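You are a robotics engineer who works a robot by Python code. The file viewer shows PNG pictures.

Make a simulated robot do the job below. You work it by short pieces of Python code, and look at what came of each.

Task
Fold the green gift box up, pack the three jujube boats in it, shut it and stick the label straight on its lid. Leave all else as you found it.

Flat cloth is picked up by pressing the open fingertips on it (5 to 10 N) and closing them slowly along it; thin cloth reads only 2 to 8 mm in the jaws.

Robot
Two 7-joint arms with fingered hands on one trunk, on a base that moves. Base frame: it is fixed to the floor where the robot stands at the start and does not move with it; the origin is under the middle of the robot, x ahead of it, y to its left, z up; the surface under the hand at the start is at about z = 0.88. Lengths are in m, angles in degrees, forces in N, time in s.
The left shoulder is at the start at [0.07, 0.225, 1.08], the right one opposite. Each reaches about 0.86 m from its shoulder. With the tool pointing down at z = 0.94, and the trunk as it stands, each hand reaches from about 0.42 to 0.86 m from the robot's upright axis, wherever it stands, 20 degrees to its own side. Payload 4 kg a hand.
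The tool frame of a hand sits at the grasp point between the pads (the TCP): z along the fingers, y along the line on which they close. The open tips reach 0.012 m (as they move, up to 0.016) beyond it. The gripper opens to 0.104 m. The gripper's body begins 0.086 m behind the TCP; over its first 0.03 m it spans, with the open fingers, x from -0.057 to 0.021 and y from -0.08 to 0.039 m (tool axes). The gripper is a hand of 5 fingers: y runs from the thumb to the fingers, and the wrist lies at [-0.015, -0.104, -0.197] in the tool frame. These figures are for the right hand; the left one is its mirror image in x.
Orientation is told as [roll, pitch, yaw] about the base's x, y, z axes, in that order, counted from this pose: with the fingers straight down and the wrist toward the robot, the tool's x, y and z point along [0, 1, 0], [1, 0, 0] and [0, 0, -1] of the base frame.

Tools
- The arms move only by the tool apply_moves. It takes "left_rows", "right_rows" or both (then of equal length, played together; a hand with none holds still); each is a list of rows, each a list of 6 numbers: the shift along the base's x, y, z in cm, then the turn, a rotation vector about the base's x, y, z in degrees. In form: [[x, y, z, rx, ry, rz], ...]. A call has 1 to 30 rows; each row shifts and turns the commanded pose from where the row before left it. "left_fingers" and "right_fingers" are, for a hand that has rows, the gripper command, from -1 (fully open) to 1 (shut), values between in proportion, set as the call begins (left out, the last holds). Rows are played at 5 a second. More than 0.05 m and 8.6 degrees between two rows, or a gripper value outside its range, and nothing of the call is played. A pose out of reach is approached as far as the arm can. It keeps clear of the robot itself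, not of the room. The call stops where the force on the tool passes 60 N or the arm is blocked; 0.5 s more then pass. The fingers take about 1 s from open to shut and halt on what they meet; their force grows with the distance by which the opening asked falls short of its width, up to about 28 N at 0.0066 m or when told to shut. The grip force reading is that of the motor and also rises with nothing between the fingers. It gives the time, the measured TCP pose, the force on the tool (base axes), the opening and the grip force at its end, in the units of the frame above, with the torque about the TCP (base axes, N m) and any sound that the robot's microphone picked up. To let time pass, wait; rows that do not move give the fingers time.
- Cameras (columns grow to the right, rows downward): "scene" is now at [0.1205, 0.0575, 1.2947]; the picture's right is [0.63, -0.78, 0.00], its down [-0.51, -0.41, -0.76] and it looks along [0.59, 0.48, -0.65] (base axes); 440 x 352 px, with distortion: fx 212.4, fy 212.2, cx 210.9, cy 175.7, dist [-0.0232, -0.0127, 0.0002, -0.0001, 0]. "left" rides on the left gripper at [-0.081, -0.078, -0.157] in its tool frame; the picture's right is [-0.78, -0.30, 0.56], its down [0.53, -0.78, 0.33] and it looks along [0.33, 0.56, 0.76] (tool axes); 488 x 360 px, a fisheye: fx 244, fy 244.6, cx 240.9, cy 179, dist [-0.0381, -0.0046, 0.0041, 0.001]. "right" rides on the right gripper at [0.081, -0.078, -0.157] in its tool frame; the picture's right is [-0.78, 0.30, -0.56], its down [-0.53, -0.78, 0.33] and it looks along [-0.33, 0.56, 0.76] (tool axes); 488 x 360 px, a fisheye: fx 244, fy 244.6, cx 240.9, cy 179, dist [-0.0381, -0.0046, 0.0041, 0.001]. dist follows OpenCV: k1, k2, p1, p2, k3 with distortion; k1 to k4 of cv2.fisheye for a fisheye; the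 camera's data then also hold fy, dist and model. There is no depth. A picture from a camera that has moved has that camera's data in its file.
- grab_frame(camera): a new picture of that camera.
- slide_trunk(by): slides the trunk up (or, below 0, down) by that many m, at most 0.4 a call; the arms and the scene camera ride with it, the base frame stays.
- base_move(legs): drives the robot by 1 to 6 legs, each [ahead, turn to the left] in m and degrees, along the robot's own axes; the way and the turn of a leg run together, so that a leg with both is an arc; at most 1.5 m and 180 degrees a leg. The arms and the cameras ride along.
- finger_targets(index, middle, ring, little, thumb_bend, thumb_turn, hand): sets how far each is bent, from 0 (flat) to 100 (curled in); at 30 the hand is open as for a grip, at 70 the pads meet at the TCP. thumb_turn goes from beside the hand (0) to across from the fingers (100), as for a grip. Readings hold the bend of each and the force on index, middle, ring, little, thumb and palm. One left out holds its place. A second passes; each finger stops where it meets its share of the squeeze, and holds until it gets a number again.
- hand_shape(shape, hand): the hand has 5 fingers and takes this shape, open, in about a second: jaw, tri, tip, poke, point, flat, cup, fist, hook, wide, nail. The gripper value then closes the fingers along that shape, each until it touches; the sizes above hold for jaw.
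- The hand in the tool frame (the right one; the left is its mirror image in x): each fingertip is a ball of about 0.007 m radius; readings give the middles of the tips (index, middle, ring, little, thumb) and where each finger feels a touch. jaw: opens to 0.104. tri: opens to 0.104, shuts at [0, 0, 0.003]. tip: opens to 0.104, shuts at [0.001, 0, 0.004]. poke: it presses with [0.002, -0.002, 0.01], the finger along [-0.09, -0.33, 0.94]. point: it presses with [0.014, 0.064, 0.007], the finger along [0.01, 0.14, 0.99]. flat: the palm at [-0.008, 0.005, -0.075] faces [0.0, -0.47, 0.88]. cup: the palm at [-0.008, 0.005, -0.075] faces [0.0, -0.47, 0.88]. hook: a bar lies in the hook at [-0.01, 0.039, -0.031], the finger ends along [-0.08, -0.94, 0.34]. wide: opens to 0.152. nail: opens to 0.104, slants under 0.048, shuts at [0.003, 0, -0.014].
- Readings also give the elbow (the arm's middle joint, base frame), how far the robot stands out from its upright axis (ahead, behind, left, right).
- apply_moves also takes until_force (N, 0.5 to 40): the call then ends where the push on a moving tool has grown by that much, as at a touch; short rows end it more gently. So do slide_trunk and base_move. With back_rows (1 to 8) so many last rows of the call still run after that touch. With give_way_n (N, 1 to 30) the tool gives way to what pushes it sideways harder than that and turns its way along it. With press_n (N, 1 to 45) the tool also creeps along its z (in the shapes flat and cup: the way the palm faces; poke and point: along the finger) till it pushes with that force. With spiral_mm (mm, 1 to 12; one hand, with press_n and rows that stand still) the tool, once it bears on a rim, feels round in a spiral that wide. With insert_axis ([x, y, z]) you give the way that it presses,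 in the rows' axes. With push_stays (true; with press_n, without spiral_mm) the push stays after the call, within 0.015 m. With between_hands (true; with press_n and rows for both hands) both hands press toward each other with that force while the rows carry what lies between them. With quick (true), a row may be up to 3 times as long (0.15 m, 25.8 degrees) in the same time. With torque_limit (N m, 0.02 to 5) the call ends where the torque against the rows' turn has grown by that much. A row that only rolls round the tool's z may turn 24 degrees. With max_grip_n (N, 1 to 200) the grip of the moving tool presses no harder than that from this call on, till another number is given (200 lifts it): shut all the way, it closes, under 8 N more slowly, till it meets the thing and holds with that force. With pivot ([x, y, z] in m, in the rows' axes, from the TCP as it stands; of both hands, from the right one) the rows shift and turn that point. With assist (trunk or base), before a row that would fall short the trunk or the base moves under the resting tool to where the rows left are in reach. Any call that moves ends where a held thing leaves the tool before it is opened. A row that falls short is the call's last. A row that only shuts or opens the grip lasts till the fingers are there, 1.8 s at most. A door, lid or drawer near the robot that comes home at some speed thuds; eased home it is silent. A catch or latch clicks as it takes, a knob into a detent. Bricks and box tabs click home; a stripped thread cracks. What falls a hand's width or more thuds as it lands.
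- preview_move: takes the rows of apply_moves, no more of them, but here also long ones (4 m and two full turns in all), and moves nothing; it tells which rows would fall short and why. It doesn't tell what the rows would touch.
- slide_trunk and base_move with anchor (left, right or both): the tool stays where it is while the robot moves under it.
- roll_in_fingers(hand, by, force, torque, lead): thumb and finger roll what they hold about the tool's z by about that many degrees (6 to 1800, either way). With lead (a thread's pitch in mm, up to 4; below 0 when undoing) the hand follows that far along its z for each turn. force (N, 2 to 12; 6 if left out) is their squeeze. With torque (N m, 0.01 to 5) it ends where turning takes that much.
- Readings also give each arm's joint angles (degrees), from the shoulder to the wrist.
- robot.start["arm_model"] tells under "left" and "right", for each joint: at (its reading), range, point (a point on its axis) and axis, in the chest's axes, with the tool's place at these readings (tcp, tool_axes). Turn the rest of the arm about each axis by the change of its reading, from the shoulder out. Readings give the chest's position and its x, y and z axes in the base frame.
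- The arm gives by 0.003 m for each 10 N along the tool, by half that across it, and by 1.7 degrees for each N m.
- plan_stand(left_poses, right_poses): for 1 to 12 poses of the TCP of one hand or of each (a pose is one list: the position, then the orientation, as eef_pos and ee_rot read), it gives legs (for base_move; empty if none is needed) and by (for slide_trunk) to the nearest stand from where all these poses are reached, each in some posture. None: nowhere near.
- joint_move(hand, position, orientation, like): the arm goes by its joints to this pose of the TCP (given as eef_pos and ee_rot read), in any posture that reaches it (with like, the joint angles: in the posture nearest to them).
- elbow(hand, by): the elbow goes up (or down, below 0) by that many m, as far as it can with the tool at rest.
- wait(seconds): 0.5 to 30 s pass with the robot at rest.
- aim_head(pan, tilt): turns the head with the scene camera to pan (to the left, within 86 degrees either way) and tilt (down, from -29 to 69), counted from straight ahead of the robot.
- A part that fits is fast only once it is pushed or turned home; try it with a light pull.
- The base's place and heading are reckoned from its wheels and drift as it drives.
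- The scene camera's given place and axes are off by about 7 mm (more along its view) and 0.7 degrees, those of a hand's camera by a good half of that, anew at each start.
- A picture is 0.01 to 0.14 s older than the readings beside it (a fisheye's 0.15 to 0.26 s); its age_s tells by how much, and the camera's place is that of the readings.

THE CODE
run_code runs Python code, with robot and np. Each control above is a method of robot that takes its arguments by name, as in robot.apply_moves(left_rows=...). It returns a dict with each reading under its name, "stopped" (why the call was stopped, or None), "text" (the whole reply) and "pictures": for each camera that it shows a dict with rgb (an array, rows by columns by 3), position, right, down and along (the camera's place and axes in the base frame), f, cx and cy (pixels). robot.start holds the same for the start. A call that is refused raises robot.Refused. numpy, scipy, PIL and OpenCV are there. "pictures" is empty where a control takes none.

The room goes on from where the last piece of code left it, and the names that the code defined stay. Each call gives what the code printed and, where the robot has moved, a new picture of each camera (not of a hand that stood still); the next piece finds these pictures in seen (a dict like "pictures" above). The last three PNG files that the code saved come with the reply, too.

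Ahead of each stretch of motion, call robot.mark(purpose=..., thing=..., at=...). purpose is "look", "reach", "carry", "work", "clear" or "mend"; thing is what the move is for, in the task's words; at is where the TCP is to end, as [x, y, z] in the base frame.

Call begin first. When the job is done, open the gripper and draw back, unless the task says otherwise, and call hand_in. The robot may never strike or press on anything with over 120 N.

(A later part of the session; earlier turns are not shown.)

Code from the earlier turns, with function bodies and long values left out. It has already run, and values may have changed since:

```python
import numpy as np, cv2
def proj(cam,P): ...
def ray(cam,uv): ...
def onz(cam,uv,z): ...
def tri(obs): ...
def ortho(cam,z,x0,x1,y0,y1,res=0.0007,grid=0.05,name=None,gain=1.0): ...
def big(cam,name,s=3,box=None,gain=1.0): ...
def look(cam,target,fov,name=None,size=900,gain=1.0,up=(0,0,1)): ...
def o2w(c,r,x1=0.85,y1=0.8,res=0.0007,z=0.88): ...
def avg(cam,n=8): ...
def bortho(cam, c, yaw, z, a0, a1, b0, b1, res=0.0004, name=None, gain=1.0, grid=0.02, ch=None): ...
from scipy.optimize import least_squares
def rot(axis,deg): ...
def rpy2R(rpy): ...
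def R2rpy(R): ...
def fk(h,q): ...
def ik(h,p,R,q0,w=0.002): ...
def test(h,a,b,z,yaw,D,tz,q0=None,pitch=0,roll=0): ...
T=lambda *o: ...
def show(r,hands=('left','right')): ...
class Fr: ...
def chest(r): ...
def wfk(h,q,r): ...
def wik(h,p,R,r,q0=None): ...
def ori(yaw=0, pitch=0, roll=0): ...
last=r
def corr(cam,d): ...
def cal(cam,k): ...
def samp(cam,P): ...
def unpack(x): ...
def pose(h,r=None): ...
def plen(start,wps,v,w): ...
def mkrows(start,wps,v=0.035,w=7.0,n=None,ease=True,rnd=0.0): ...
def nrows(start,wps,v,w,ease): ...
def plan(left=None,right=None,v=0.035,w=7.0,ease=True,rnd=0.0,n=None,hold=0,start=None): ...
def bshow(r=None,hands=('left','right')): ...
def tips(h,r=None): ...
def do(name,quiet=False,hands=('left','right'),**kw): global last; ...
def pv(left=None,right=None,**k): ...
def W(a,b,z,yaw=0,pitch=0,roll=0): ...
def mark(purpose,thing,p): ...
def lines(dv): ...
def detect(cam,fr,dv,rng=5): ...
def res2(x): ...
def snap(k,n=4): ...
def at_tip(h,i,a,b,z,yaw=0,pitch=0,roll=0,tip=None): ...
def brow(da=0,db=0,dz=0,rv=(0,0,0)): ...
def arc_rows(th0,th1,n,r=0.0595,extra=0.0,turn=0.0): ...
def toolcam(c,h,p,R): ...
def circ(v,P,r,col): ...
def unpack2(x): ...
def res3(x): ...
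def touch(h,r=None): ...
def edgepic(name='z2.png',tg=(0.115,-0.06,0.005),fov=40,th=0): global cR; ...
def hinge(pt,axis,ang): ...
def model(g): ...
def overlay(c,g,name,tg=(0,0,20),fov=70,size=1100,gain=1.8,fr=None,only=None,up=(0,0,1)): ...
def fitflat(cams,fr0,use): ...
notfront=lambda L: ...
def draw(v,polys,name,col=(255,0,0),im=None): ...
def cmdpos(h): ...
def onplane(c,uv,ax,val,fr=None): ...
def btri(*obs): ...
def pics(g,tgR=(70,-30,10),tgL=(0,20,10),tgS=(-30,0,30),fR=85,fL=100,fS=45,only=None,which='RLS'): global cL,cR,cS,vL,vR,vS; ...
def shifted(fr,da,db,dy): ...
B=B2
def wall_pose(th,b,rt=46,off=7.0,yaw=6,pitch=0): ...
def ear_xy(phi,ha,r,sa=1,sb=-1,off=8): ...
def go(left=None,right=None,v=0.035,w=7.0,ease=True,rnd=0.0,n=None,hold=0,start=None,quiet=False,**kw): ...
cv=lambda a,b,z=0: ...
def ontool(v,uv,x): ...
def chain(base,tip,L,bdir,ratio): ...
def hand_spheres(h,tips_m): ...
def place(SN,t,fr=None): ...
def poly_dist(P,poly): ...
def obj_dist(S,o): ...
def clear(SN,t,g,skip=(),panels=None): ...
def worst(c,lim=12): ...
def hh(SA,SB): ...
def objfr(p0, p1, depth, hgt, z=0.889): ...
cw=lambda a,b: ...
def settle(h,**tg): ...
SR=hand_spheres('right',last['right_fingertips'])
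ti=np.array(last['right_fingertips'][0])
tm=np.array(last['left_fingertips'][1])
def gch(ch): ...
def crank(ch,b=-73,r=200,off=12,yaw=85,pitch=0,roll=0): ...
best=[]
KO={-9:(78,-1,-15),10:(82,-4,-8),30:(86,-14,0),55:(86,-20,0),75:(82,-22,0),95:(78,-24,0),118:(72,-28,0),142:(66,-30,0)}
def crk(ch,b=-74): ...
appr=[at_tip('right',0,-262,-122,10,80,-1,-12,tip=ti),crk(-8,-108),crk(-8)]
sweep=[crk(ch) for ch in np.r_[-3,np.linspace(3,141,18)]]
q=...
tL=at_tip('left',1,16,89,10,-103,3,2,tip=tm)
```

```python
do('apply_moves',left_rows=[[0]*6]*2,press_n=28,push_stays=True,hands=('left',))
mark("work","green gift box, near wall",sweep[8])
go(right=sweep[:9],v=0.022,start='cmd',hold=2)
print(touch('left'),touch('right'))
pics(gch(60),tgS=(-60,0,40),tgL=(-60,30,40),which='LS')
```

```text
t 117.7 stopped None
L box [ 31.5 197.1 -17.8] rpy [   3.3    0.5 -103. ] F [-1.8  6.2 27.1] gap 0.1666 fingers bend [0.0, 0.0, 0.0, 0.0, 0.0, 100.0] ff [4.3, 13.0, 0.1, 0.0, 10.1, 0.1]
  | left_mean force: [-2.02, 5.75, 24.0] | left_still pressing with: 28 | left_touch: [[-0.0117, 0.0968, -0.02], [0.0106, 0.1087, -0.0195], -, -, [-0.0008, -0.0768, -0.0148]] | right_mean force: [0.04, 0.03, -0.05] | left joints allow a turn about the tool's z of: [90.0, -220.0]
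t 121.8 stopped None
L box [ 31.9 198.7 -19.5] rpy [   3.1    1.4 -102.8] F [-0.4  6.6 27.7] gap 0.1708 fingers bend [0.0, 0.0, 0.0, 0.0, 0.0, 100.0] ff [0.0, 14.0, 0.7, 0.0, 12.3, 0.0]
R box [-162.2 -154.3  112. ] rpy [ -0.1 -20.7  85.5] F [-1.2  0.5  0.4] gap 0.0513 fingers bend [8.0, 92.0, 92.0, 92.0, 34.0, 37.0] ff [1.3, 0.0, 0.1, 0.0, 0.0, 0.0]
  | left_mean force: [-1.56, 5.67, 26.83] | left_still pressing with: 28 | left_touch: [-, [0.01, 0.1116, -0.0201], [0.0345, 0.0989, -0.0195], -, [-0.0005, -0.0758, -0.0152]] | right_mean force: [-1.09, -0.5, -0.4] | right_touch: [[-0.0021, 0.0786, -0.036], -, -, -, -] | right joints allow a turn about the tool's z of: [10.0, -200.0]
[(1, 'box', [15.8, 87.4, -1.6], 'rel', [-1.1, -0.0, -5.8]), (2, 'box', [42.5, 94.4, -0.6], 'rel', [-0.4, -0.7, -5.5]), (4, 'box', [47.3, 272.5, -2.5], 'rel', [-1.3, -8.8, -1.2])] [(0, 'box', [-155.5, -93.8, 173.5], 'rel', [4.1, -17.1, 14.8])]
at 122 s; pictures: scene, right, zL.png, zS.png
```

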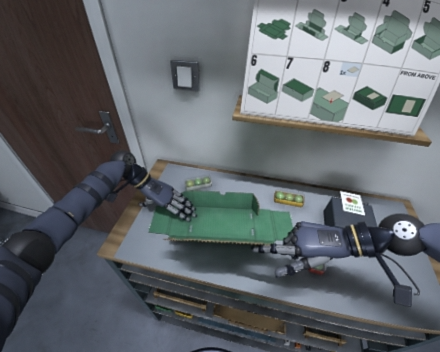

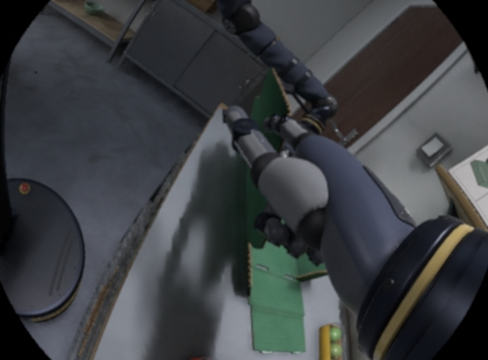

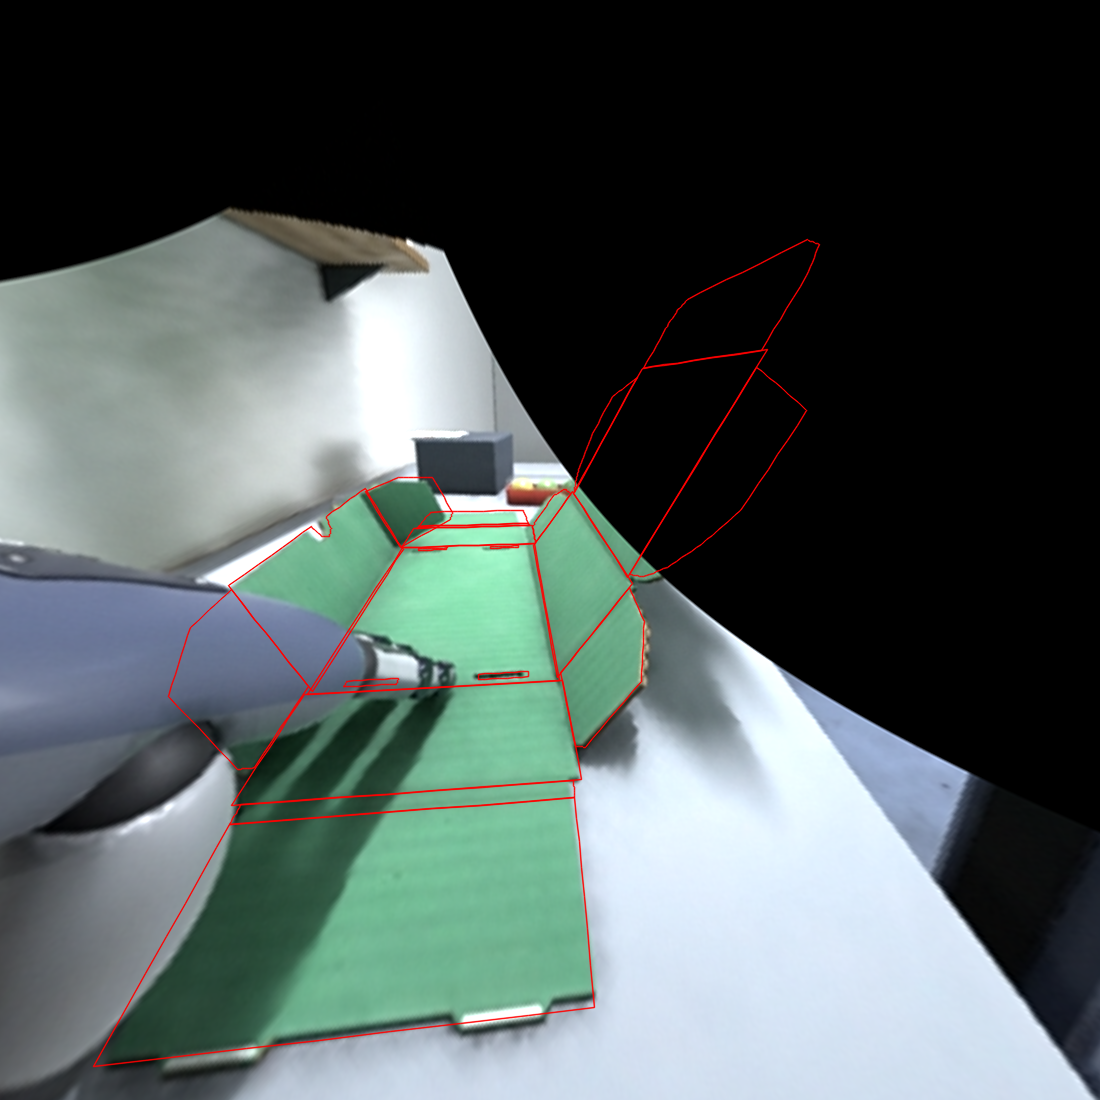

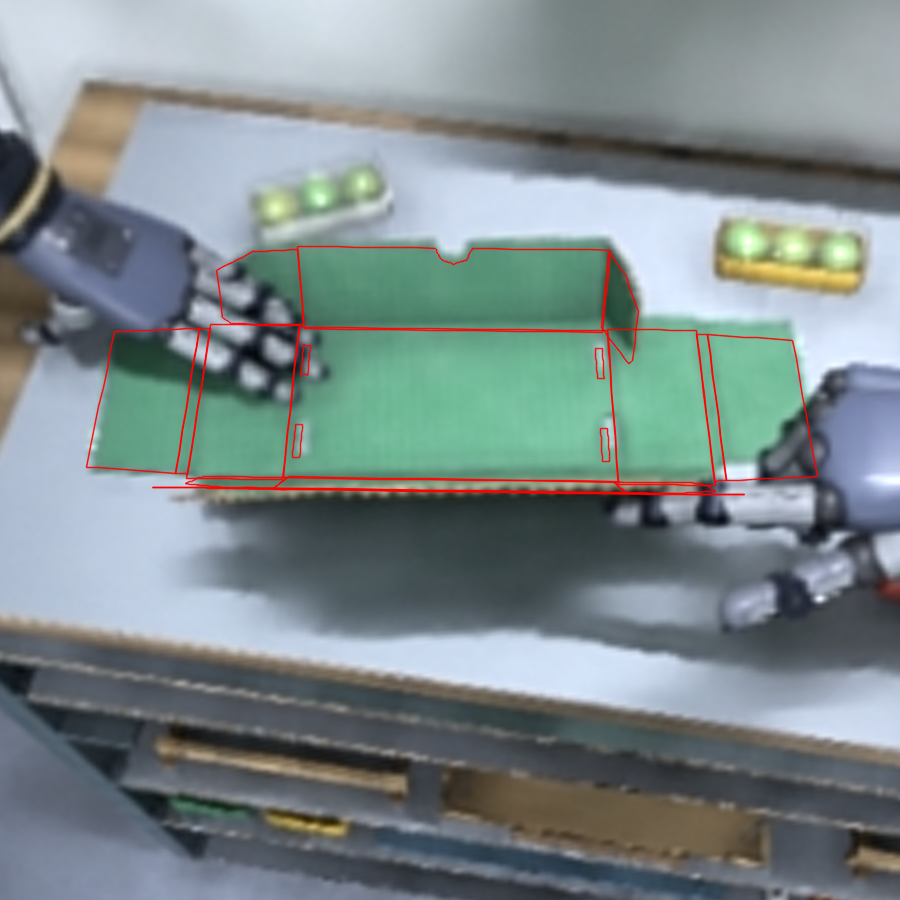

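```python
def basefit(cams,fr0,right=True,left=True,front=True,back=True):
    def use(L):
        if L[1]==0: return (front and abs(L[2]-57.7)<2) or (back and abs(L[2]+57.7)<2)
        return max(abs(L[3]),abs(L[4]))<45 and (abs(L[2])<110 or (L[2]>0 and left) or (L[2]<0 and right))
    return fitflat(cams,fr0,use)
do('finger_targets',hand='left',index=8,ring=8,hands=('left',)); print(touch('left'))
cL=snap('left');cS=snap('scene');cR=snap('right')
B=basefit([cL,cS,cR],shifted(B,3.5,0,2.2),front=False,back=False)
sweep=[crk(ch,-69) for ch in np.linspace(68,120,7)]
mark("work","green gift box, near wall",sweep[-1])
go(right=sweep,v=0.025,start='cmd',hold=2)
print(touch('left'),touch('right'))
pics(gch(120),tgS=(-20,0,40),tgL=(-20,30,40),which='LS')
```

```text
t 123.1 stopped None
L box [ 33.3 196.4 -17.6] rpy [   3.4    0.5 -102.8] F [ 0.6  4.  28.6] gap 0.1666 fingers bend [0.0, 0.0, 2.0, 0.0, 0.0, 100.0] ff [4.2, 9.5, 5.5, 0.0, 13.0, 0.0]
  | left_mean force: [-1.29, 4.79, 28.78] | left_touch: [[-0.0124, 0.097, -0.0196], [0.0098, 0.1085, -0.0184], [0.0316, 0.0946, -0.0167], -, [-0.0007, -0.0782, -0.0151]] | right_mean force: [-0.86, -0.19, -0.12] | right_touch: [[-0.0011, 0.0788, -0.0382], -, -, -, -]
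[(0, 'box', [-1.4, 104.6, 0.4], 'rel', [-1.0, 0.1, -5.6]), (1, 'box', [17.7, 88.5, 0.4], 'rel', [-0.7, 1.0, -5.2]), (2, 'box', [42.1, 97.2, 0.1], 'rel', [0.6, 0.1, -4.5]), (4, 'box', [49.0, 272.8, -1.9], 'rel', [-1.7, -6.8, -1.8])]
numpy/_core/fromnumeric.py:3860: RuntimeWarning: Mean of empty slice.
  return _methods._mean(a, axis=axis, dtype=dtype,
numpy/_core/_methods.py:144: RuntimeWarning: invalid value encountered in scalar divide
  ret = ret.dtype.type(ret / rcount)
n 0 rms nan frame [ 0.4616  0.3408 14.3545] shift [-93.6  -2.8   0. ]
t 126.2 stopped None
L box [130.8 198.1 -17.7] rpy [   3.4    0.5 -105. ] F [ 0.2  4.7 29. ] gap 0.1666 fingers bend [0.0, 0.0, 3.0, 0.0, 0.0, 100.0] ff [4.7, 8.9, 6.0, 0.0, 12.5, 0.1]
R box [  20.3 -140.1  112.3] rpy [  0.  -28.4  71.6] F [ 0.8  0.2 -0.1] gap 0.0487 fingers bend [0.0, 92.0, 92.0, 92.0, 34.0, 37.0] ff [0.0, 0.0, 0.0, 0.0, 0.1, 0.1]
  | left_mean force: [-1.42, 4.63, 29.44] | left_touch: [[-0.011, 0.0965, -0.0197], [0.0092, 0.1096, -0.0192], [0.0311, 0.0957, -0.0175], -, [-0.0009, -0.0776, -0.0147]] | right_mean force: [-0.27, 0.14, -0.35] | right joints allow a turn about the tool's z of: [50.0, -170.0]
[(0, 'box', [94.2, 107.9, 0.5], 'rel', [0.5, 0.2, -5.4]), (1, 'box', [110.3, 90.0, 1.1], 'rel', [-1.6, 0.1, -4.4]), (2, 'box', [135.1, 97.7, 0.8], 'rel', [-0.2, -0.8, -3.7]), (4, 'box', [149.1, 273.4, -2.4], 'rel', [-2.3, -7.2, -2.2])] None
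at 126 s; pictures: scene, right, left, zL.png, zS.png
```

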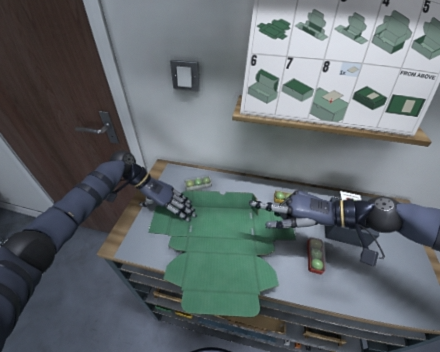

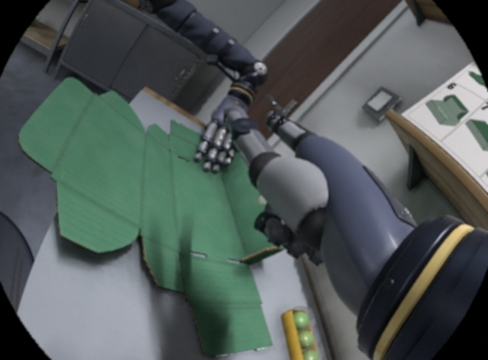

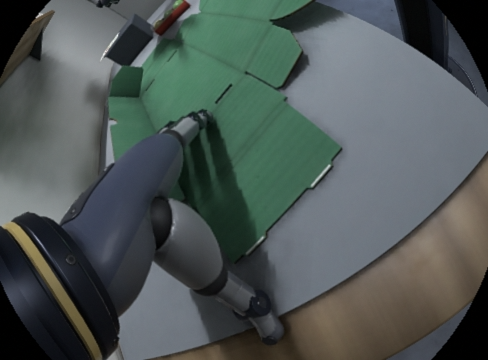

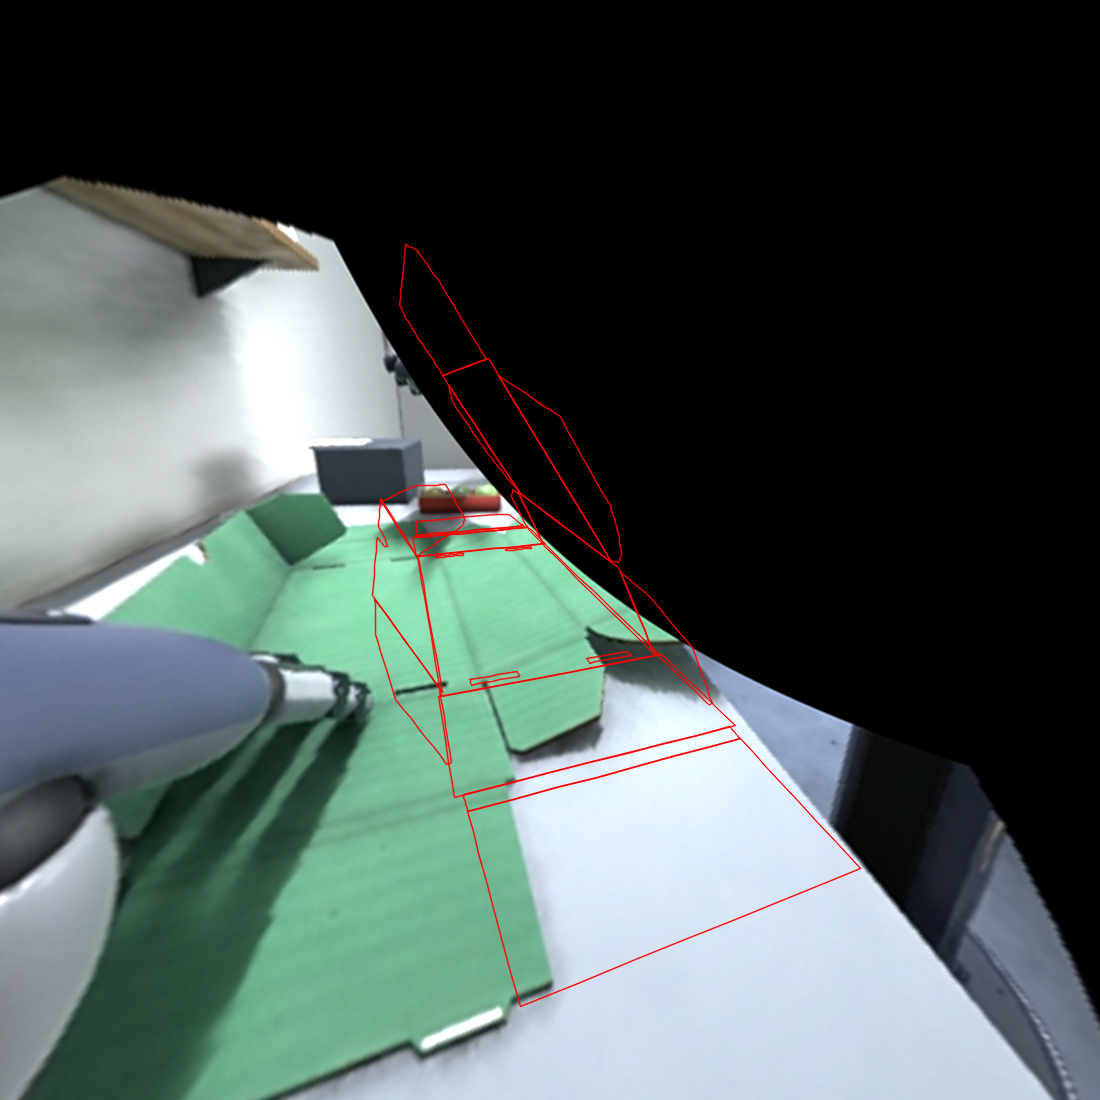

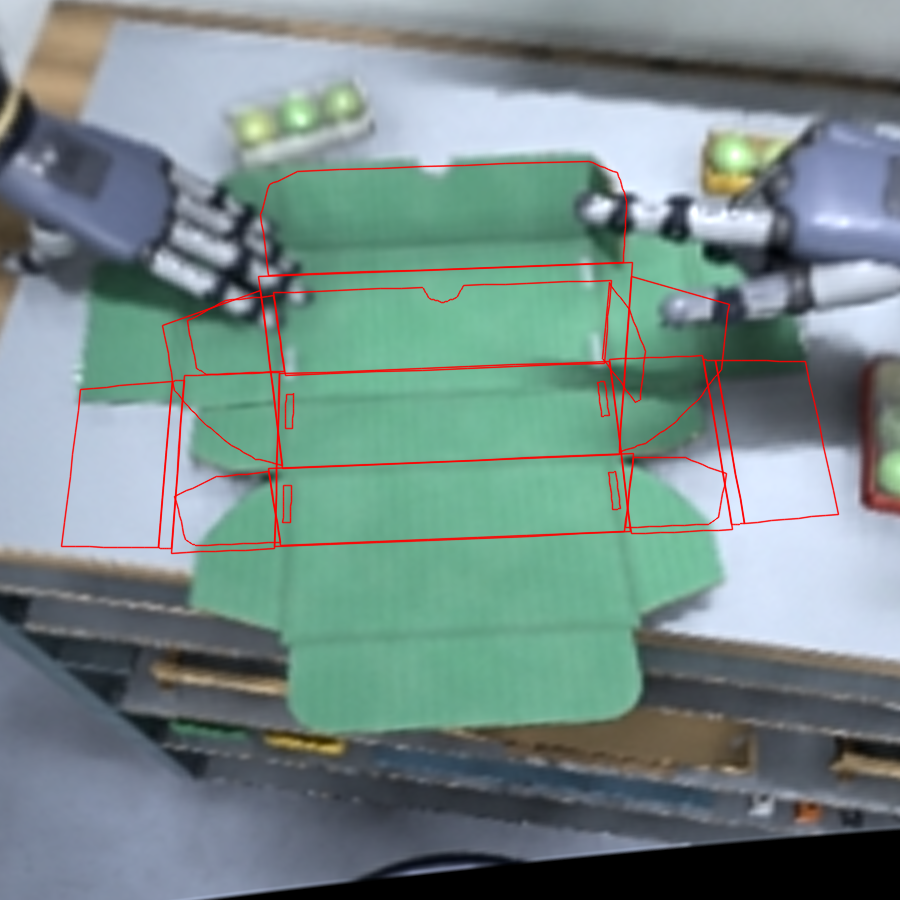

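```python
h8=r'''
from scipy.ndimage import gaussian_filter1d as gf
def green(im): return (im[...,1]-0.5*(im[...,0]+im[...,2]))/(im.mean(-1)+12)
def edge_samples(g,names=None,step=14):
    M=model(g); out=[]
    for k,P in M.items():
        if names is not None and k not in names and not k.startswith('slot'): continue
        for i in range(len(P)):
            p0,p1=P[i],P[(i+1)%len(P)]; L=np.linalg.norm(p1-p0); n=int(L//step) or (1 if L>10 else 0)
            out+=[(k,i,(j+0.5)/n) for j in range(n)]
    return out
def sample_pts(M,S):
    P0=np.array([M[k][i] for k,i,s in S]);P1=np.array([M[k][(i+1)%len(M[k])] for k,i,s in S]); s=np.array([x[2] for x in S])[:,None]
    return P0*(1-s)+P1*s,(P1-P0)/np.linalg.norm(P1-P0,axis=1,keepdims=True)
def fitbox(cams,fr0,g0,free=(),names=None,rng=(7,4,2.5),sig=(8,8,4),sg=15,verbose=True,pose_free=True):
    x=np.zeros(3+len(free)); S=edge_samples(g0,names)
    def st(x): 
        g=dict(g0); g.update({k:g0.get(k,0)+x[3+i] for i,k in enumerate(free)}); return (shifted(fr0,*x[:3]) if pose_free else fr0),g
    HS=[place(hand_spheres(h,last[h+'_fingertips']),pose(h),fr0)[0] for h in ('left','right')]
    for rg in rng:
        fr,g=st(x); M=model(g); P,T=sample_pts(M,S); C=np.array([M[k].mean(0) for k,i,s in S]); obs=[]
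        sgn=np.array([-1 if k.startswith('slot') else 1 for k,i,s in S])
        for c in cams:
            uv=proj(c,fr.w(P/1000)); t=proj(c,fr.w((P+T)/1000))-uv; t/=np.linalg.norm(t,axis=1,keepdims=True)+1e-9; nn=np.c_[-t[:,1],t[:,0]]
            inn=proj(c,fr.w((P+0.1*(C-P))/1000))-uv; nn*=(-np.sign((inn*nn).sum(1))*sgn)[:,None]
            o=fr0.l(c['position'])*1000; Pb=fr0.l(fr.w(P/1000))*1000; d=Pb-o; L=np.linalg.norm(d,axis=1); d/=L[:,None]; vis=np.ones(len(P),bool)
            for H in HS:
                H=H[np.linalg.norm(H[:,:3]-o,axis=1)>H[:,3]+14]; w=H[:,:3]-o; s=d@w.T; dist=np.sqrt(np.maximum((w*w).sum(1)[None]-s*s,0))
                vis&=~((dist<H[:,3]+4)&(s>0)&(s<L[:,None]+25)).any(1)
            h,w=c['rgb'].shape[:2]; vis&=(uv[:,0]>6)&(uv[:,0]<w-7)&(uv[:,1]>6)&(uv[:,1]<h-7)
            G=green(np.asarray(c['rgb'],np.float32)).astype(np.float32); Y=np.asarray(c['rgb'],np.float32).mean(-1)
            for j in np.where(vis)[0]:
                r_=min(8,max(1.5,rg*c['f']/L[j])); off=np.arange(-r_-2,r_+2.01,0.2)
                q=(uv[j]+off[:,None,None]*nn[j]+np.linspace(-1.5,1.5,4)[None,:,None]*t[j]).astype(np.float32)
                pr=cv2.remap(G,q[...,0],q[...,1],cv2.INTER_LINEAR).mean(1); br=cv2.remap(Y,q[...,0],q[...,1],cv2.INTER_LINEAR).mean(1)
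                if br.min()<14: continue
                dp=gf(pr,3,order=1,mode='nearest'); i=np.argmin(np.where(np.abs(off)<=r_,dp,9))
                lo=pr[i:i+14].min(); hi=pr[max(0,i-14):i+1].max()
                if hi<0.16 or hi-lo<(0.13 if sgn[j]>0 else 0.08) or abs(off[i])>r_-0.2: continue
                obs.append((id(c),j,uv[j]+off[i]*nn[j],nn[j]))
        if len(obs)<6: print('too few edges'); return fr0,g0
        def f(x):
            fr,g=st(x); P,_=sample_pts(model(g),S); UV={id(c):proj(c,fr.w(P/1000)) for c in cams}
            return np.r_[[(UV[ci][j]-u)@n/0.6 for ci,j,u,n in obs],x[:3]/sig,x[3:]/sg]
        s=least_squares(f,x,loss='cauchy',f_scale=1.2); x=s.x
    fr,g=st(x); sd=np.sqrt(np.diag(np.linalg.inv(s.jac.T@s.jac+1e-6*np.eye(len(x)))))
    if verbose: print('edges',len(obs),'med',np.median(np.abs(s.fun[:len(obs)])).round(2),'shift',x[:3].round(1),'sd',sd.round(1),{k:round(float(g[k]),1) for k in free})
    return fr,g
'''
open('helpers8.py','w').write(h8); exec(h8)
Bprev=Fr(0.5481,0.366,12.1837,0.8917)
B=shifted(Bprev,4,0,2.5)
cL=snap('left');cS=snap('scene');cR=snap('right')
Bn,G=fitbox([cL,cS,cR],B,dict(front=65,efR=75,back=8),free=('front','efR','back','lid'))
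B=Bn
overlay(cS,G,'zS.png',tg=(-50,0,20),fov=50,size=900,gain=1.4); overlay(cR,G,'zR.png',tg=(-60,0,0),fov=100); overlay(cL,G,'zL.png',tg=(-20,80,10),fov=100); bshow()
```

```text
edges 203 med 0.73 shift [ 2.9 -2.8 -0. ] sd [0.2 0.3 0.1 0.9 0.7 0.4 0.9] {'front': 68.4, 'efR': 72.1, 'back': 15.0, 'lid': -2.4}
t 126.2 stopped None
L box [ 34.9 197.9 -17.7] rpy [   3.4    0.5 -105.3] F [ 0.2  4.7 29. ] gap 0.1666 fingers bend [0.0, 0.0, 3.0, 0.0, 0.0, 100.0] ff [4.7, 8.9, 6.0, 0.0, 12.5, 0.1]
R box [ -77.4 -139.6  112.3] rpy [  0.  -28.4  71.3] F [ 0.8  0.2 -0.1] gap 0.0487 fingers bend [0.0, 92.0, 92.0, 92.0, 34.0, 37.0] ff [0.0, 0.0, 0.0, 0.0, 0.1, 0.1]
  | left_mean force: [-1.42, 4.63, 29.44] | left_touch: [[-0.011, 0.0965, -0.0197], [0.0092, 0.1096, -0.0192], [0.0311, 0.0957, -0.0175], -, [-0.0009, -0.0776, -0.0147]] | right_mean force: [-0.27, 0.14, -0.35] | right joints allow a turn about the tool's z of: [50.0, -170.0]
at 126 s; pictures: zS.png, zR.png, zL.png
```

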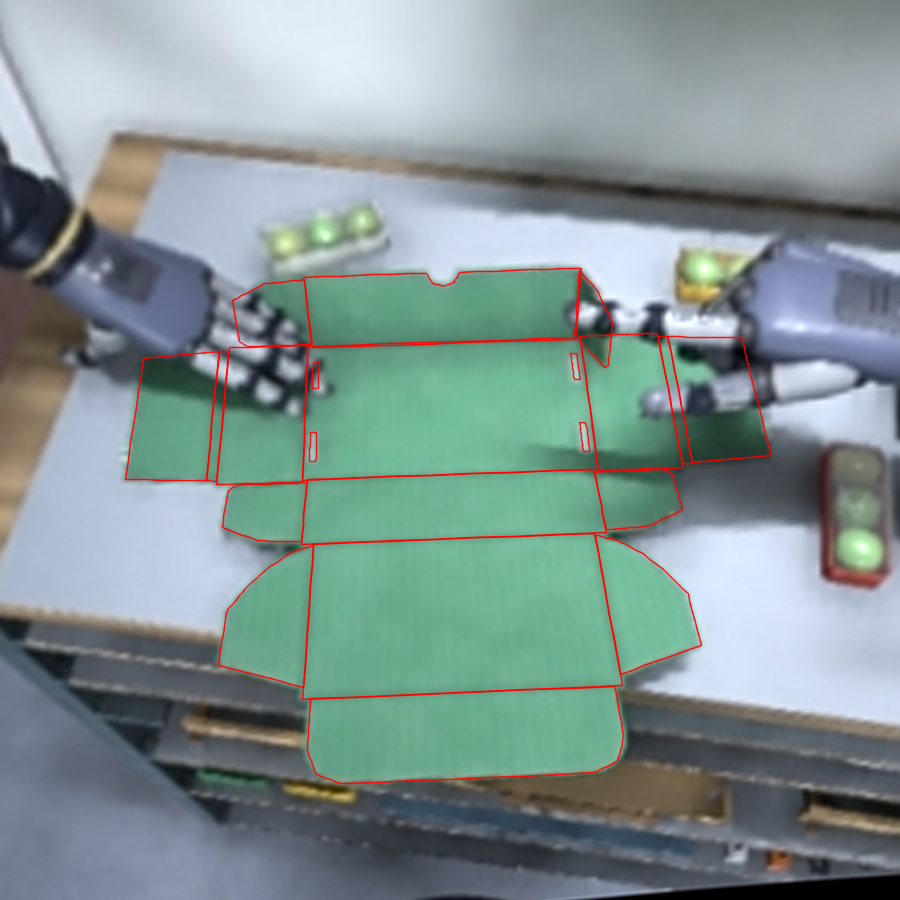

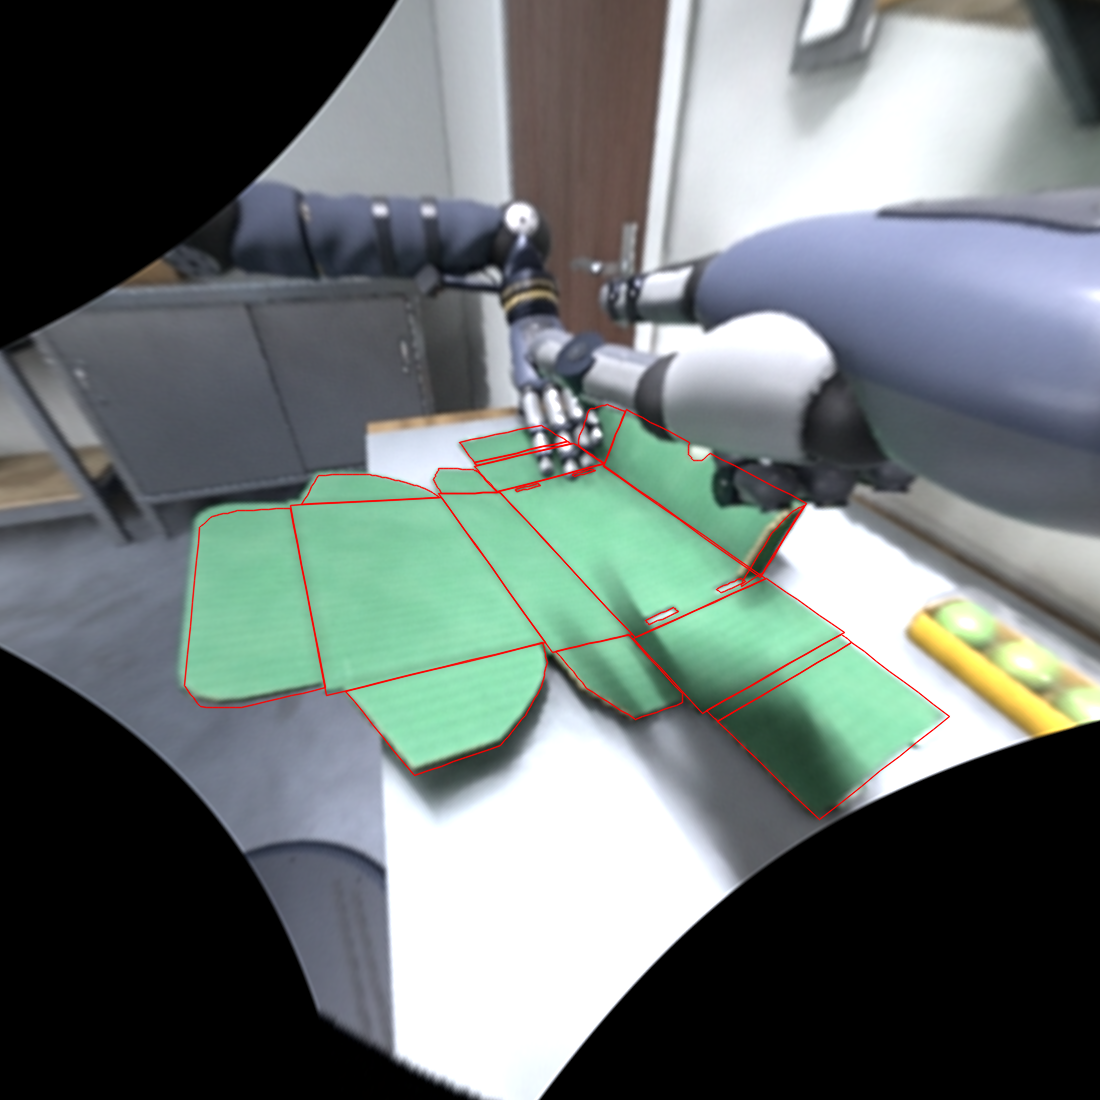

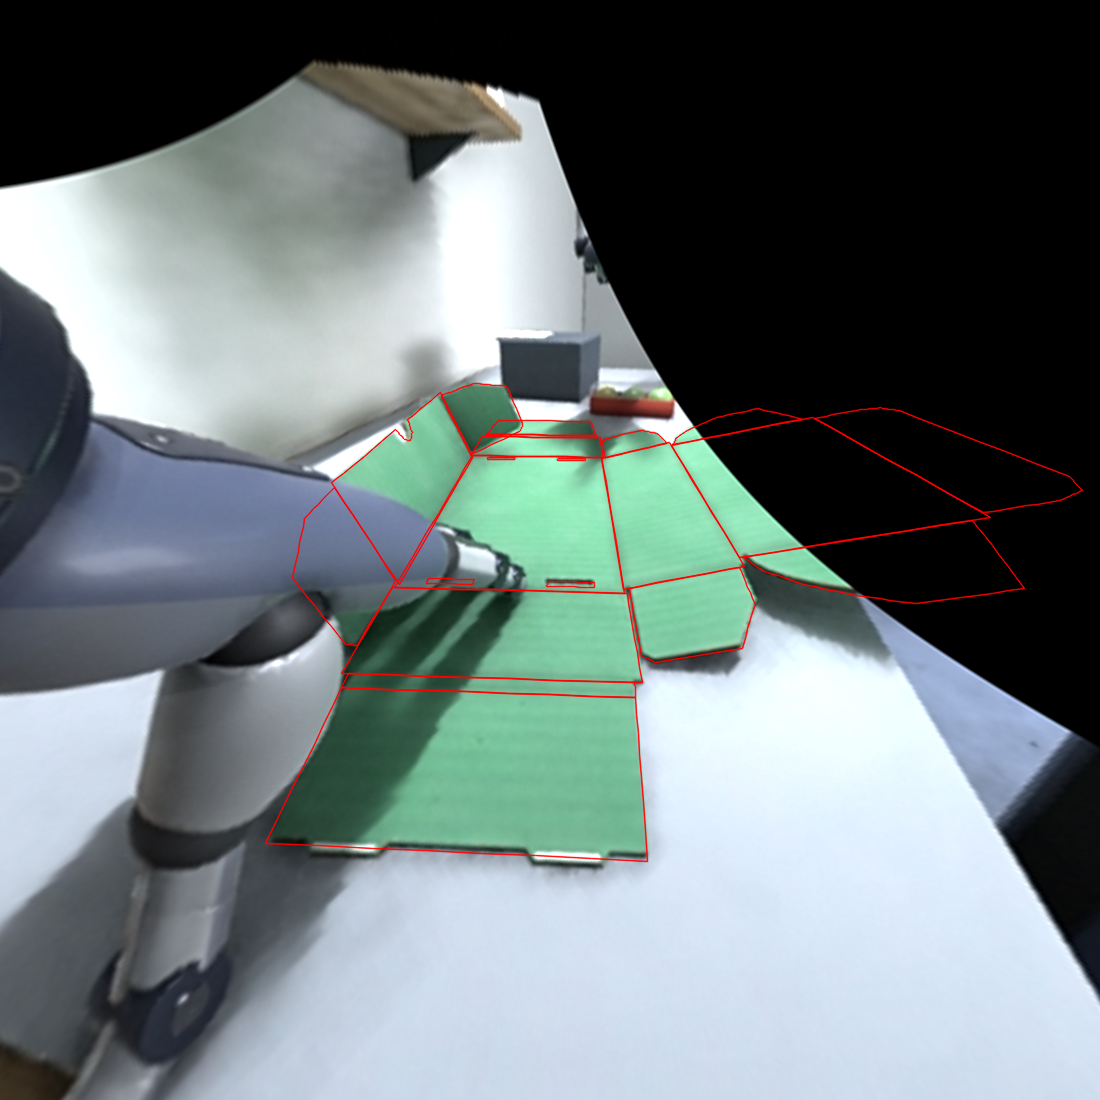

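```python
KO={0:(82,-4,-8),30:(86,-14,0),55:(86,-20,0),75:(82,-22,0),95:(78,-24,0),118:(72,-28,0),142:(66,-30,0)}
def crk(ch,b=-70):
    ks=sorted(KO); o=[np.interp(ch,ks,[KO[k][i] for k in ks]) for i in range(3)]
    return crank(ch,b=b,r=np.interp(ch,[0,30],[203,198]),yaw=o[0],pitch=o[1],roll=o[2],off=np.interp(ch,[0,90,142],[13,9,7.5]))
appr=[at_tip('right',0,-215,-115,105,84,-15,0,tip=ti),crk(6,-115),crk(5,-70)]
sweep=[crk(ch) for ch in np.linspace(12,120,14)]
print([worst(clear(SR,t,G),10) for t in appr])
assert all(min(v[0] for v in clear(SR,t,G).values())>1 for t in appr)
mark("mend","green gift box, lid",appr[-1])
go(right=appr,v=0.035,rnd=0.4,quiet=True)
mark("work","green gift box, near wall",sweep[-1])
go(right=sweep,v=0.028,start='cmd',hold=2)
print(touch('left'),touch('right'))
pics(gch(120),tgS=(-20,0,40),tgL=(-20,60,40),which='LS')
```

```text
[{}, {}, {'flap': (4.5, 'index1')}]
t 133.3 stopped None
L box [ 34.9 197.7 -17.5] rpy [   3.4    0.5 -105.3] F [-0.2  3.9 29.2] gap 0.1667 fingers bend [0.0, 0.0, 3.0, 0.0, 0.0, 100.0] ff [4.2, 10.0, 5.7, 0.0, 12.2, 0.0]
R box [  24.4 -144.7  111.6] rpy [ -0.1 -28.1  71.7] F [-1.1 -0.2 -0.1] gap 0.0417 fingers bend [6.0, 92.0, 92.0, 92.0, 34.0, 40.0] ff [0.9, 0.1, 0.0, 0.0, 0.1, 0.1]
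  | left_mean force: [-0.83, 4.19, 28.94] | left_touch: [[-0.0112, 0.0962, -0.0194], [0.01, 0.1093, -0.0174], [0.0305, 0.0952, -0.0173], -, [-0.0007, -0.0778, -0.015]] | right_mean force: [-0.74, 0.0, 0.58] | right_touch: [[0.0132, 0.0885, -0.0144], -, -, -, -] | right joints allow a turn about the tool's z of: [30.0, -140.0]
[(0, 'box', [-2.4, 108.0, 0.4], 'rel', [-0.0, 0.0, -4.6]), (1, 'box', [14.7, 89.8, -0.5], 'rel', [-0.6, 0.2, -6.1]), (2, 'box', [38.1, 98.0, 0.7], 'rel', [-0.6, -0.2, -3.9]), (4, 'box', [53.8, 273.1, -1.9], 'rel', [-2.1, -7.1, -1.9])] [(0, 'box', [34.2, -72.8, 166.0], 'rel', [4.0, -1.3, -3.5])]
at 134 s; pictures: scene, right, zL.png, zS.png
```

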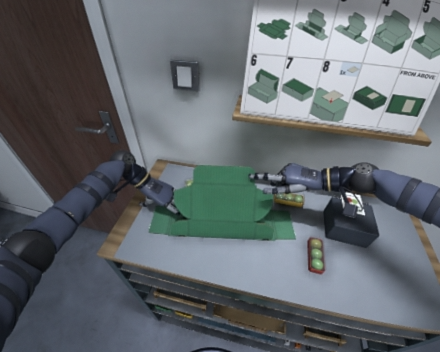

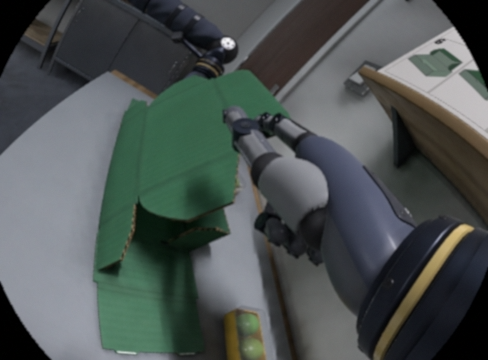

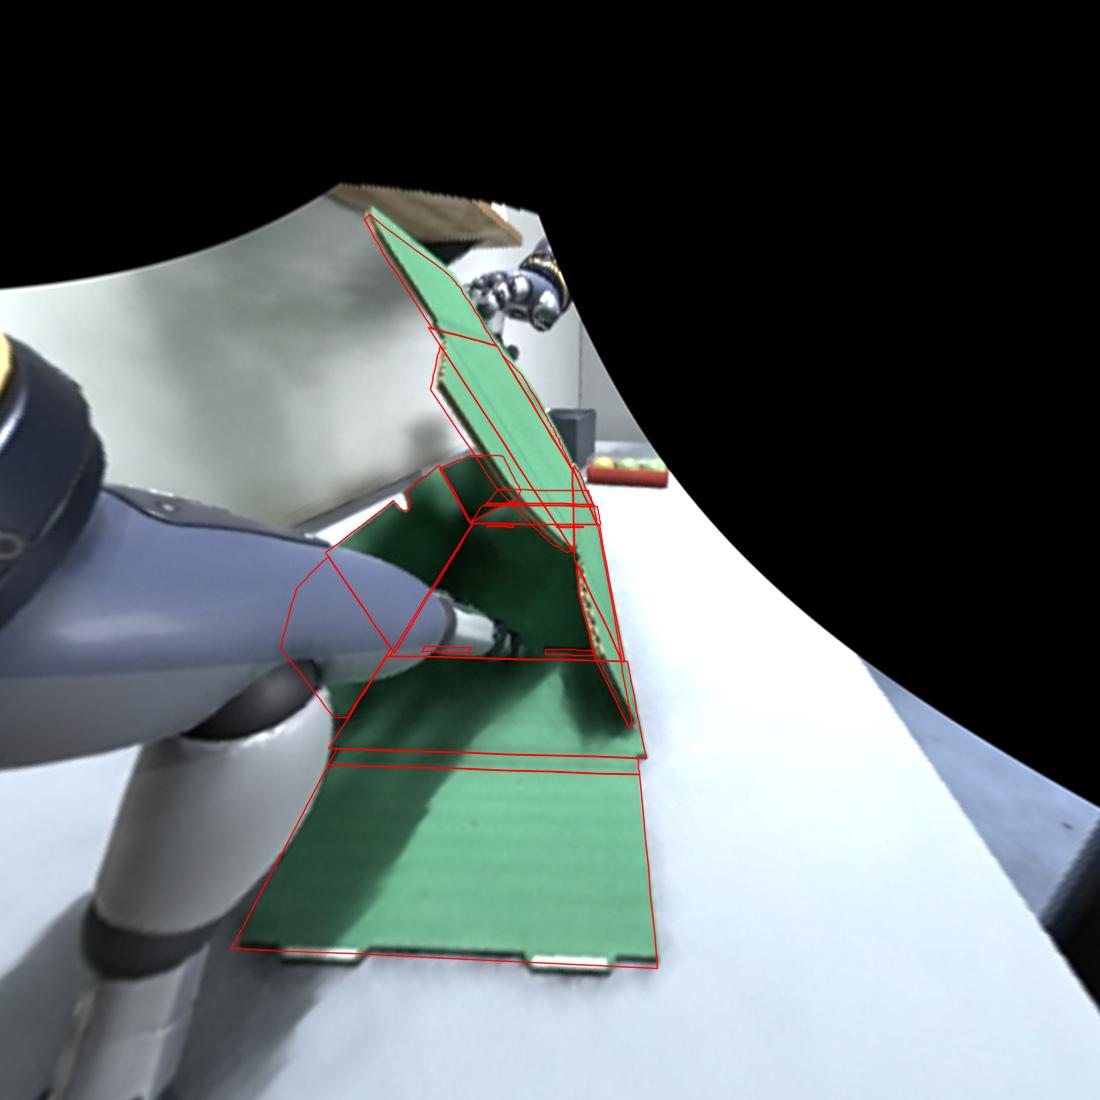

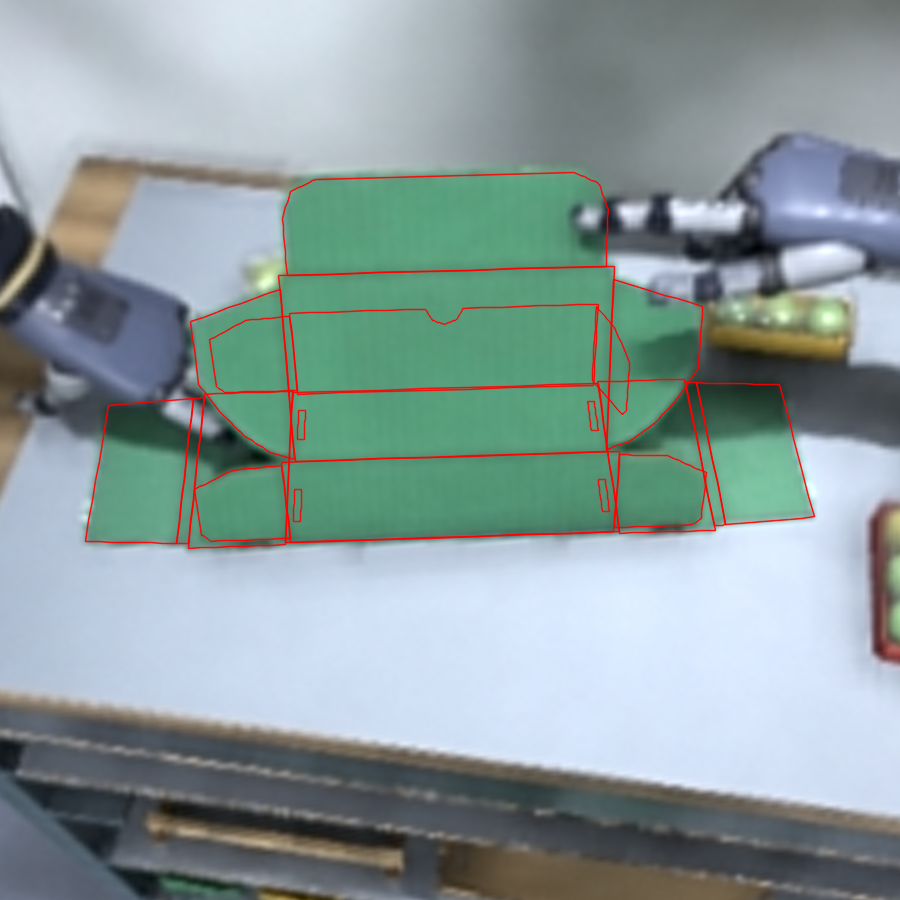

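```python
sweep=[crk(ch) for ch in (126,132,138,144)]
print(worst(clear(SR,sweep[-1],gch(142)),25))
mark("work","green gift box, near wall",sweep[-1])
go(right=sweep,v=0.02,start='cmd',hold=2)
print(touch('left'),touch('right'))
cL=snap('left');cS=snap('scene');cR=snap('right')
_,G=fitbox([cL,cS,cR],B,dict(G,back=135,lid=7),free=('back','lid','wL'),pose_free=False)
overlay(cL,G,'zL.png',tg=(-10,80,40),fov=90); overlay(cR,G,'zR.png',tg=(10,-60,60),fov=90);
```

```text
{'flap': (-6.7, 'index3'), 'wR': (19.9, 'thumb3'), 'lid': (20.1, 'index3')}
t 135.6 stopped None
L box [ 34.9 197.8 -17.5] rpy [   3.2    0.5 -105.3] F [ 1.4  5.  28.5] gap 0.1666 fingers bend [0.0, 0.0, 3.0, 0.0, 0.0, 100.0] ff [6.3, 8.3, 5.9, 0.1, 11.4, 0.1]
R box [  82.7 -139.7   57.6] rpy [ -0.3 -29.9  66.2] F [-0.5  0.3  1.8] gap 0.0453 fingers bend [0.0, 92.0, 92.0, 92.0, 34.0, 37.0] ff [0.8, 0.0, 0.0, 0.0, 0.0, 0.0]
  | left_mean force: [-0.68, 4.7, 29.37] | left_touch: [[-0.0116, 0.096, -0.0189], [0.0106, 0.108, -0.0178], [0.0301, 0.0941, -0.0169], -, [-0.0017, -0.078, -0.0143]] | right_mean force: [-0.2, 0.29, 0.57] | right_touch: [[0.0195, 0.1003, -0.0269], -, -, -, -] | right joints allow a turn about the tool's z of: [60.0, -120.0]
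[(0, 'box', [-2.6, 108.4, -0.1], 'rel', [-0.3, 0.3, -5.1]), (1, 'box', [15.7, 91.0, -0.1], 'rel', [0.3, 1.3, -5.7]), (2, 'box', [38.2, 99.2, 0.2], 'rel', [-0.7, 1.0, -4.4]), (4, 'box', [53.0, 273.6, -2.6], 'rel', [-3.0, -6.6, -2.6])] [(0, 'box', [94.4, -64.4, 130.8], 'rel', [3.5, 0.6, -5.0])]
edges 219 med 0.77 shift [0. 0. 0.] sd [8.  8.  4.  0.5 0.6 1.4] {'back': 130.9, 'lid': 15.9, 'wL': -0.0}
at 136 s; pictures: scene, right, zL.png, zR.png
```

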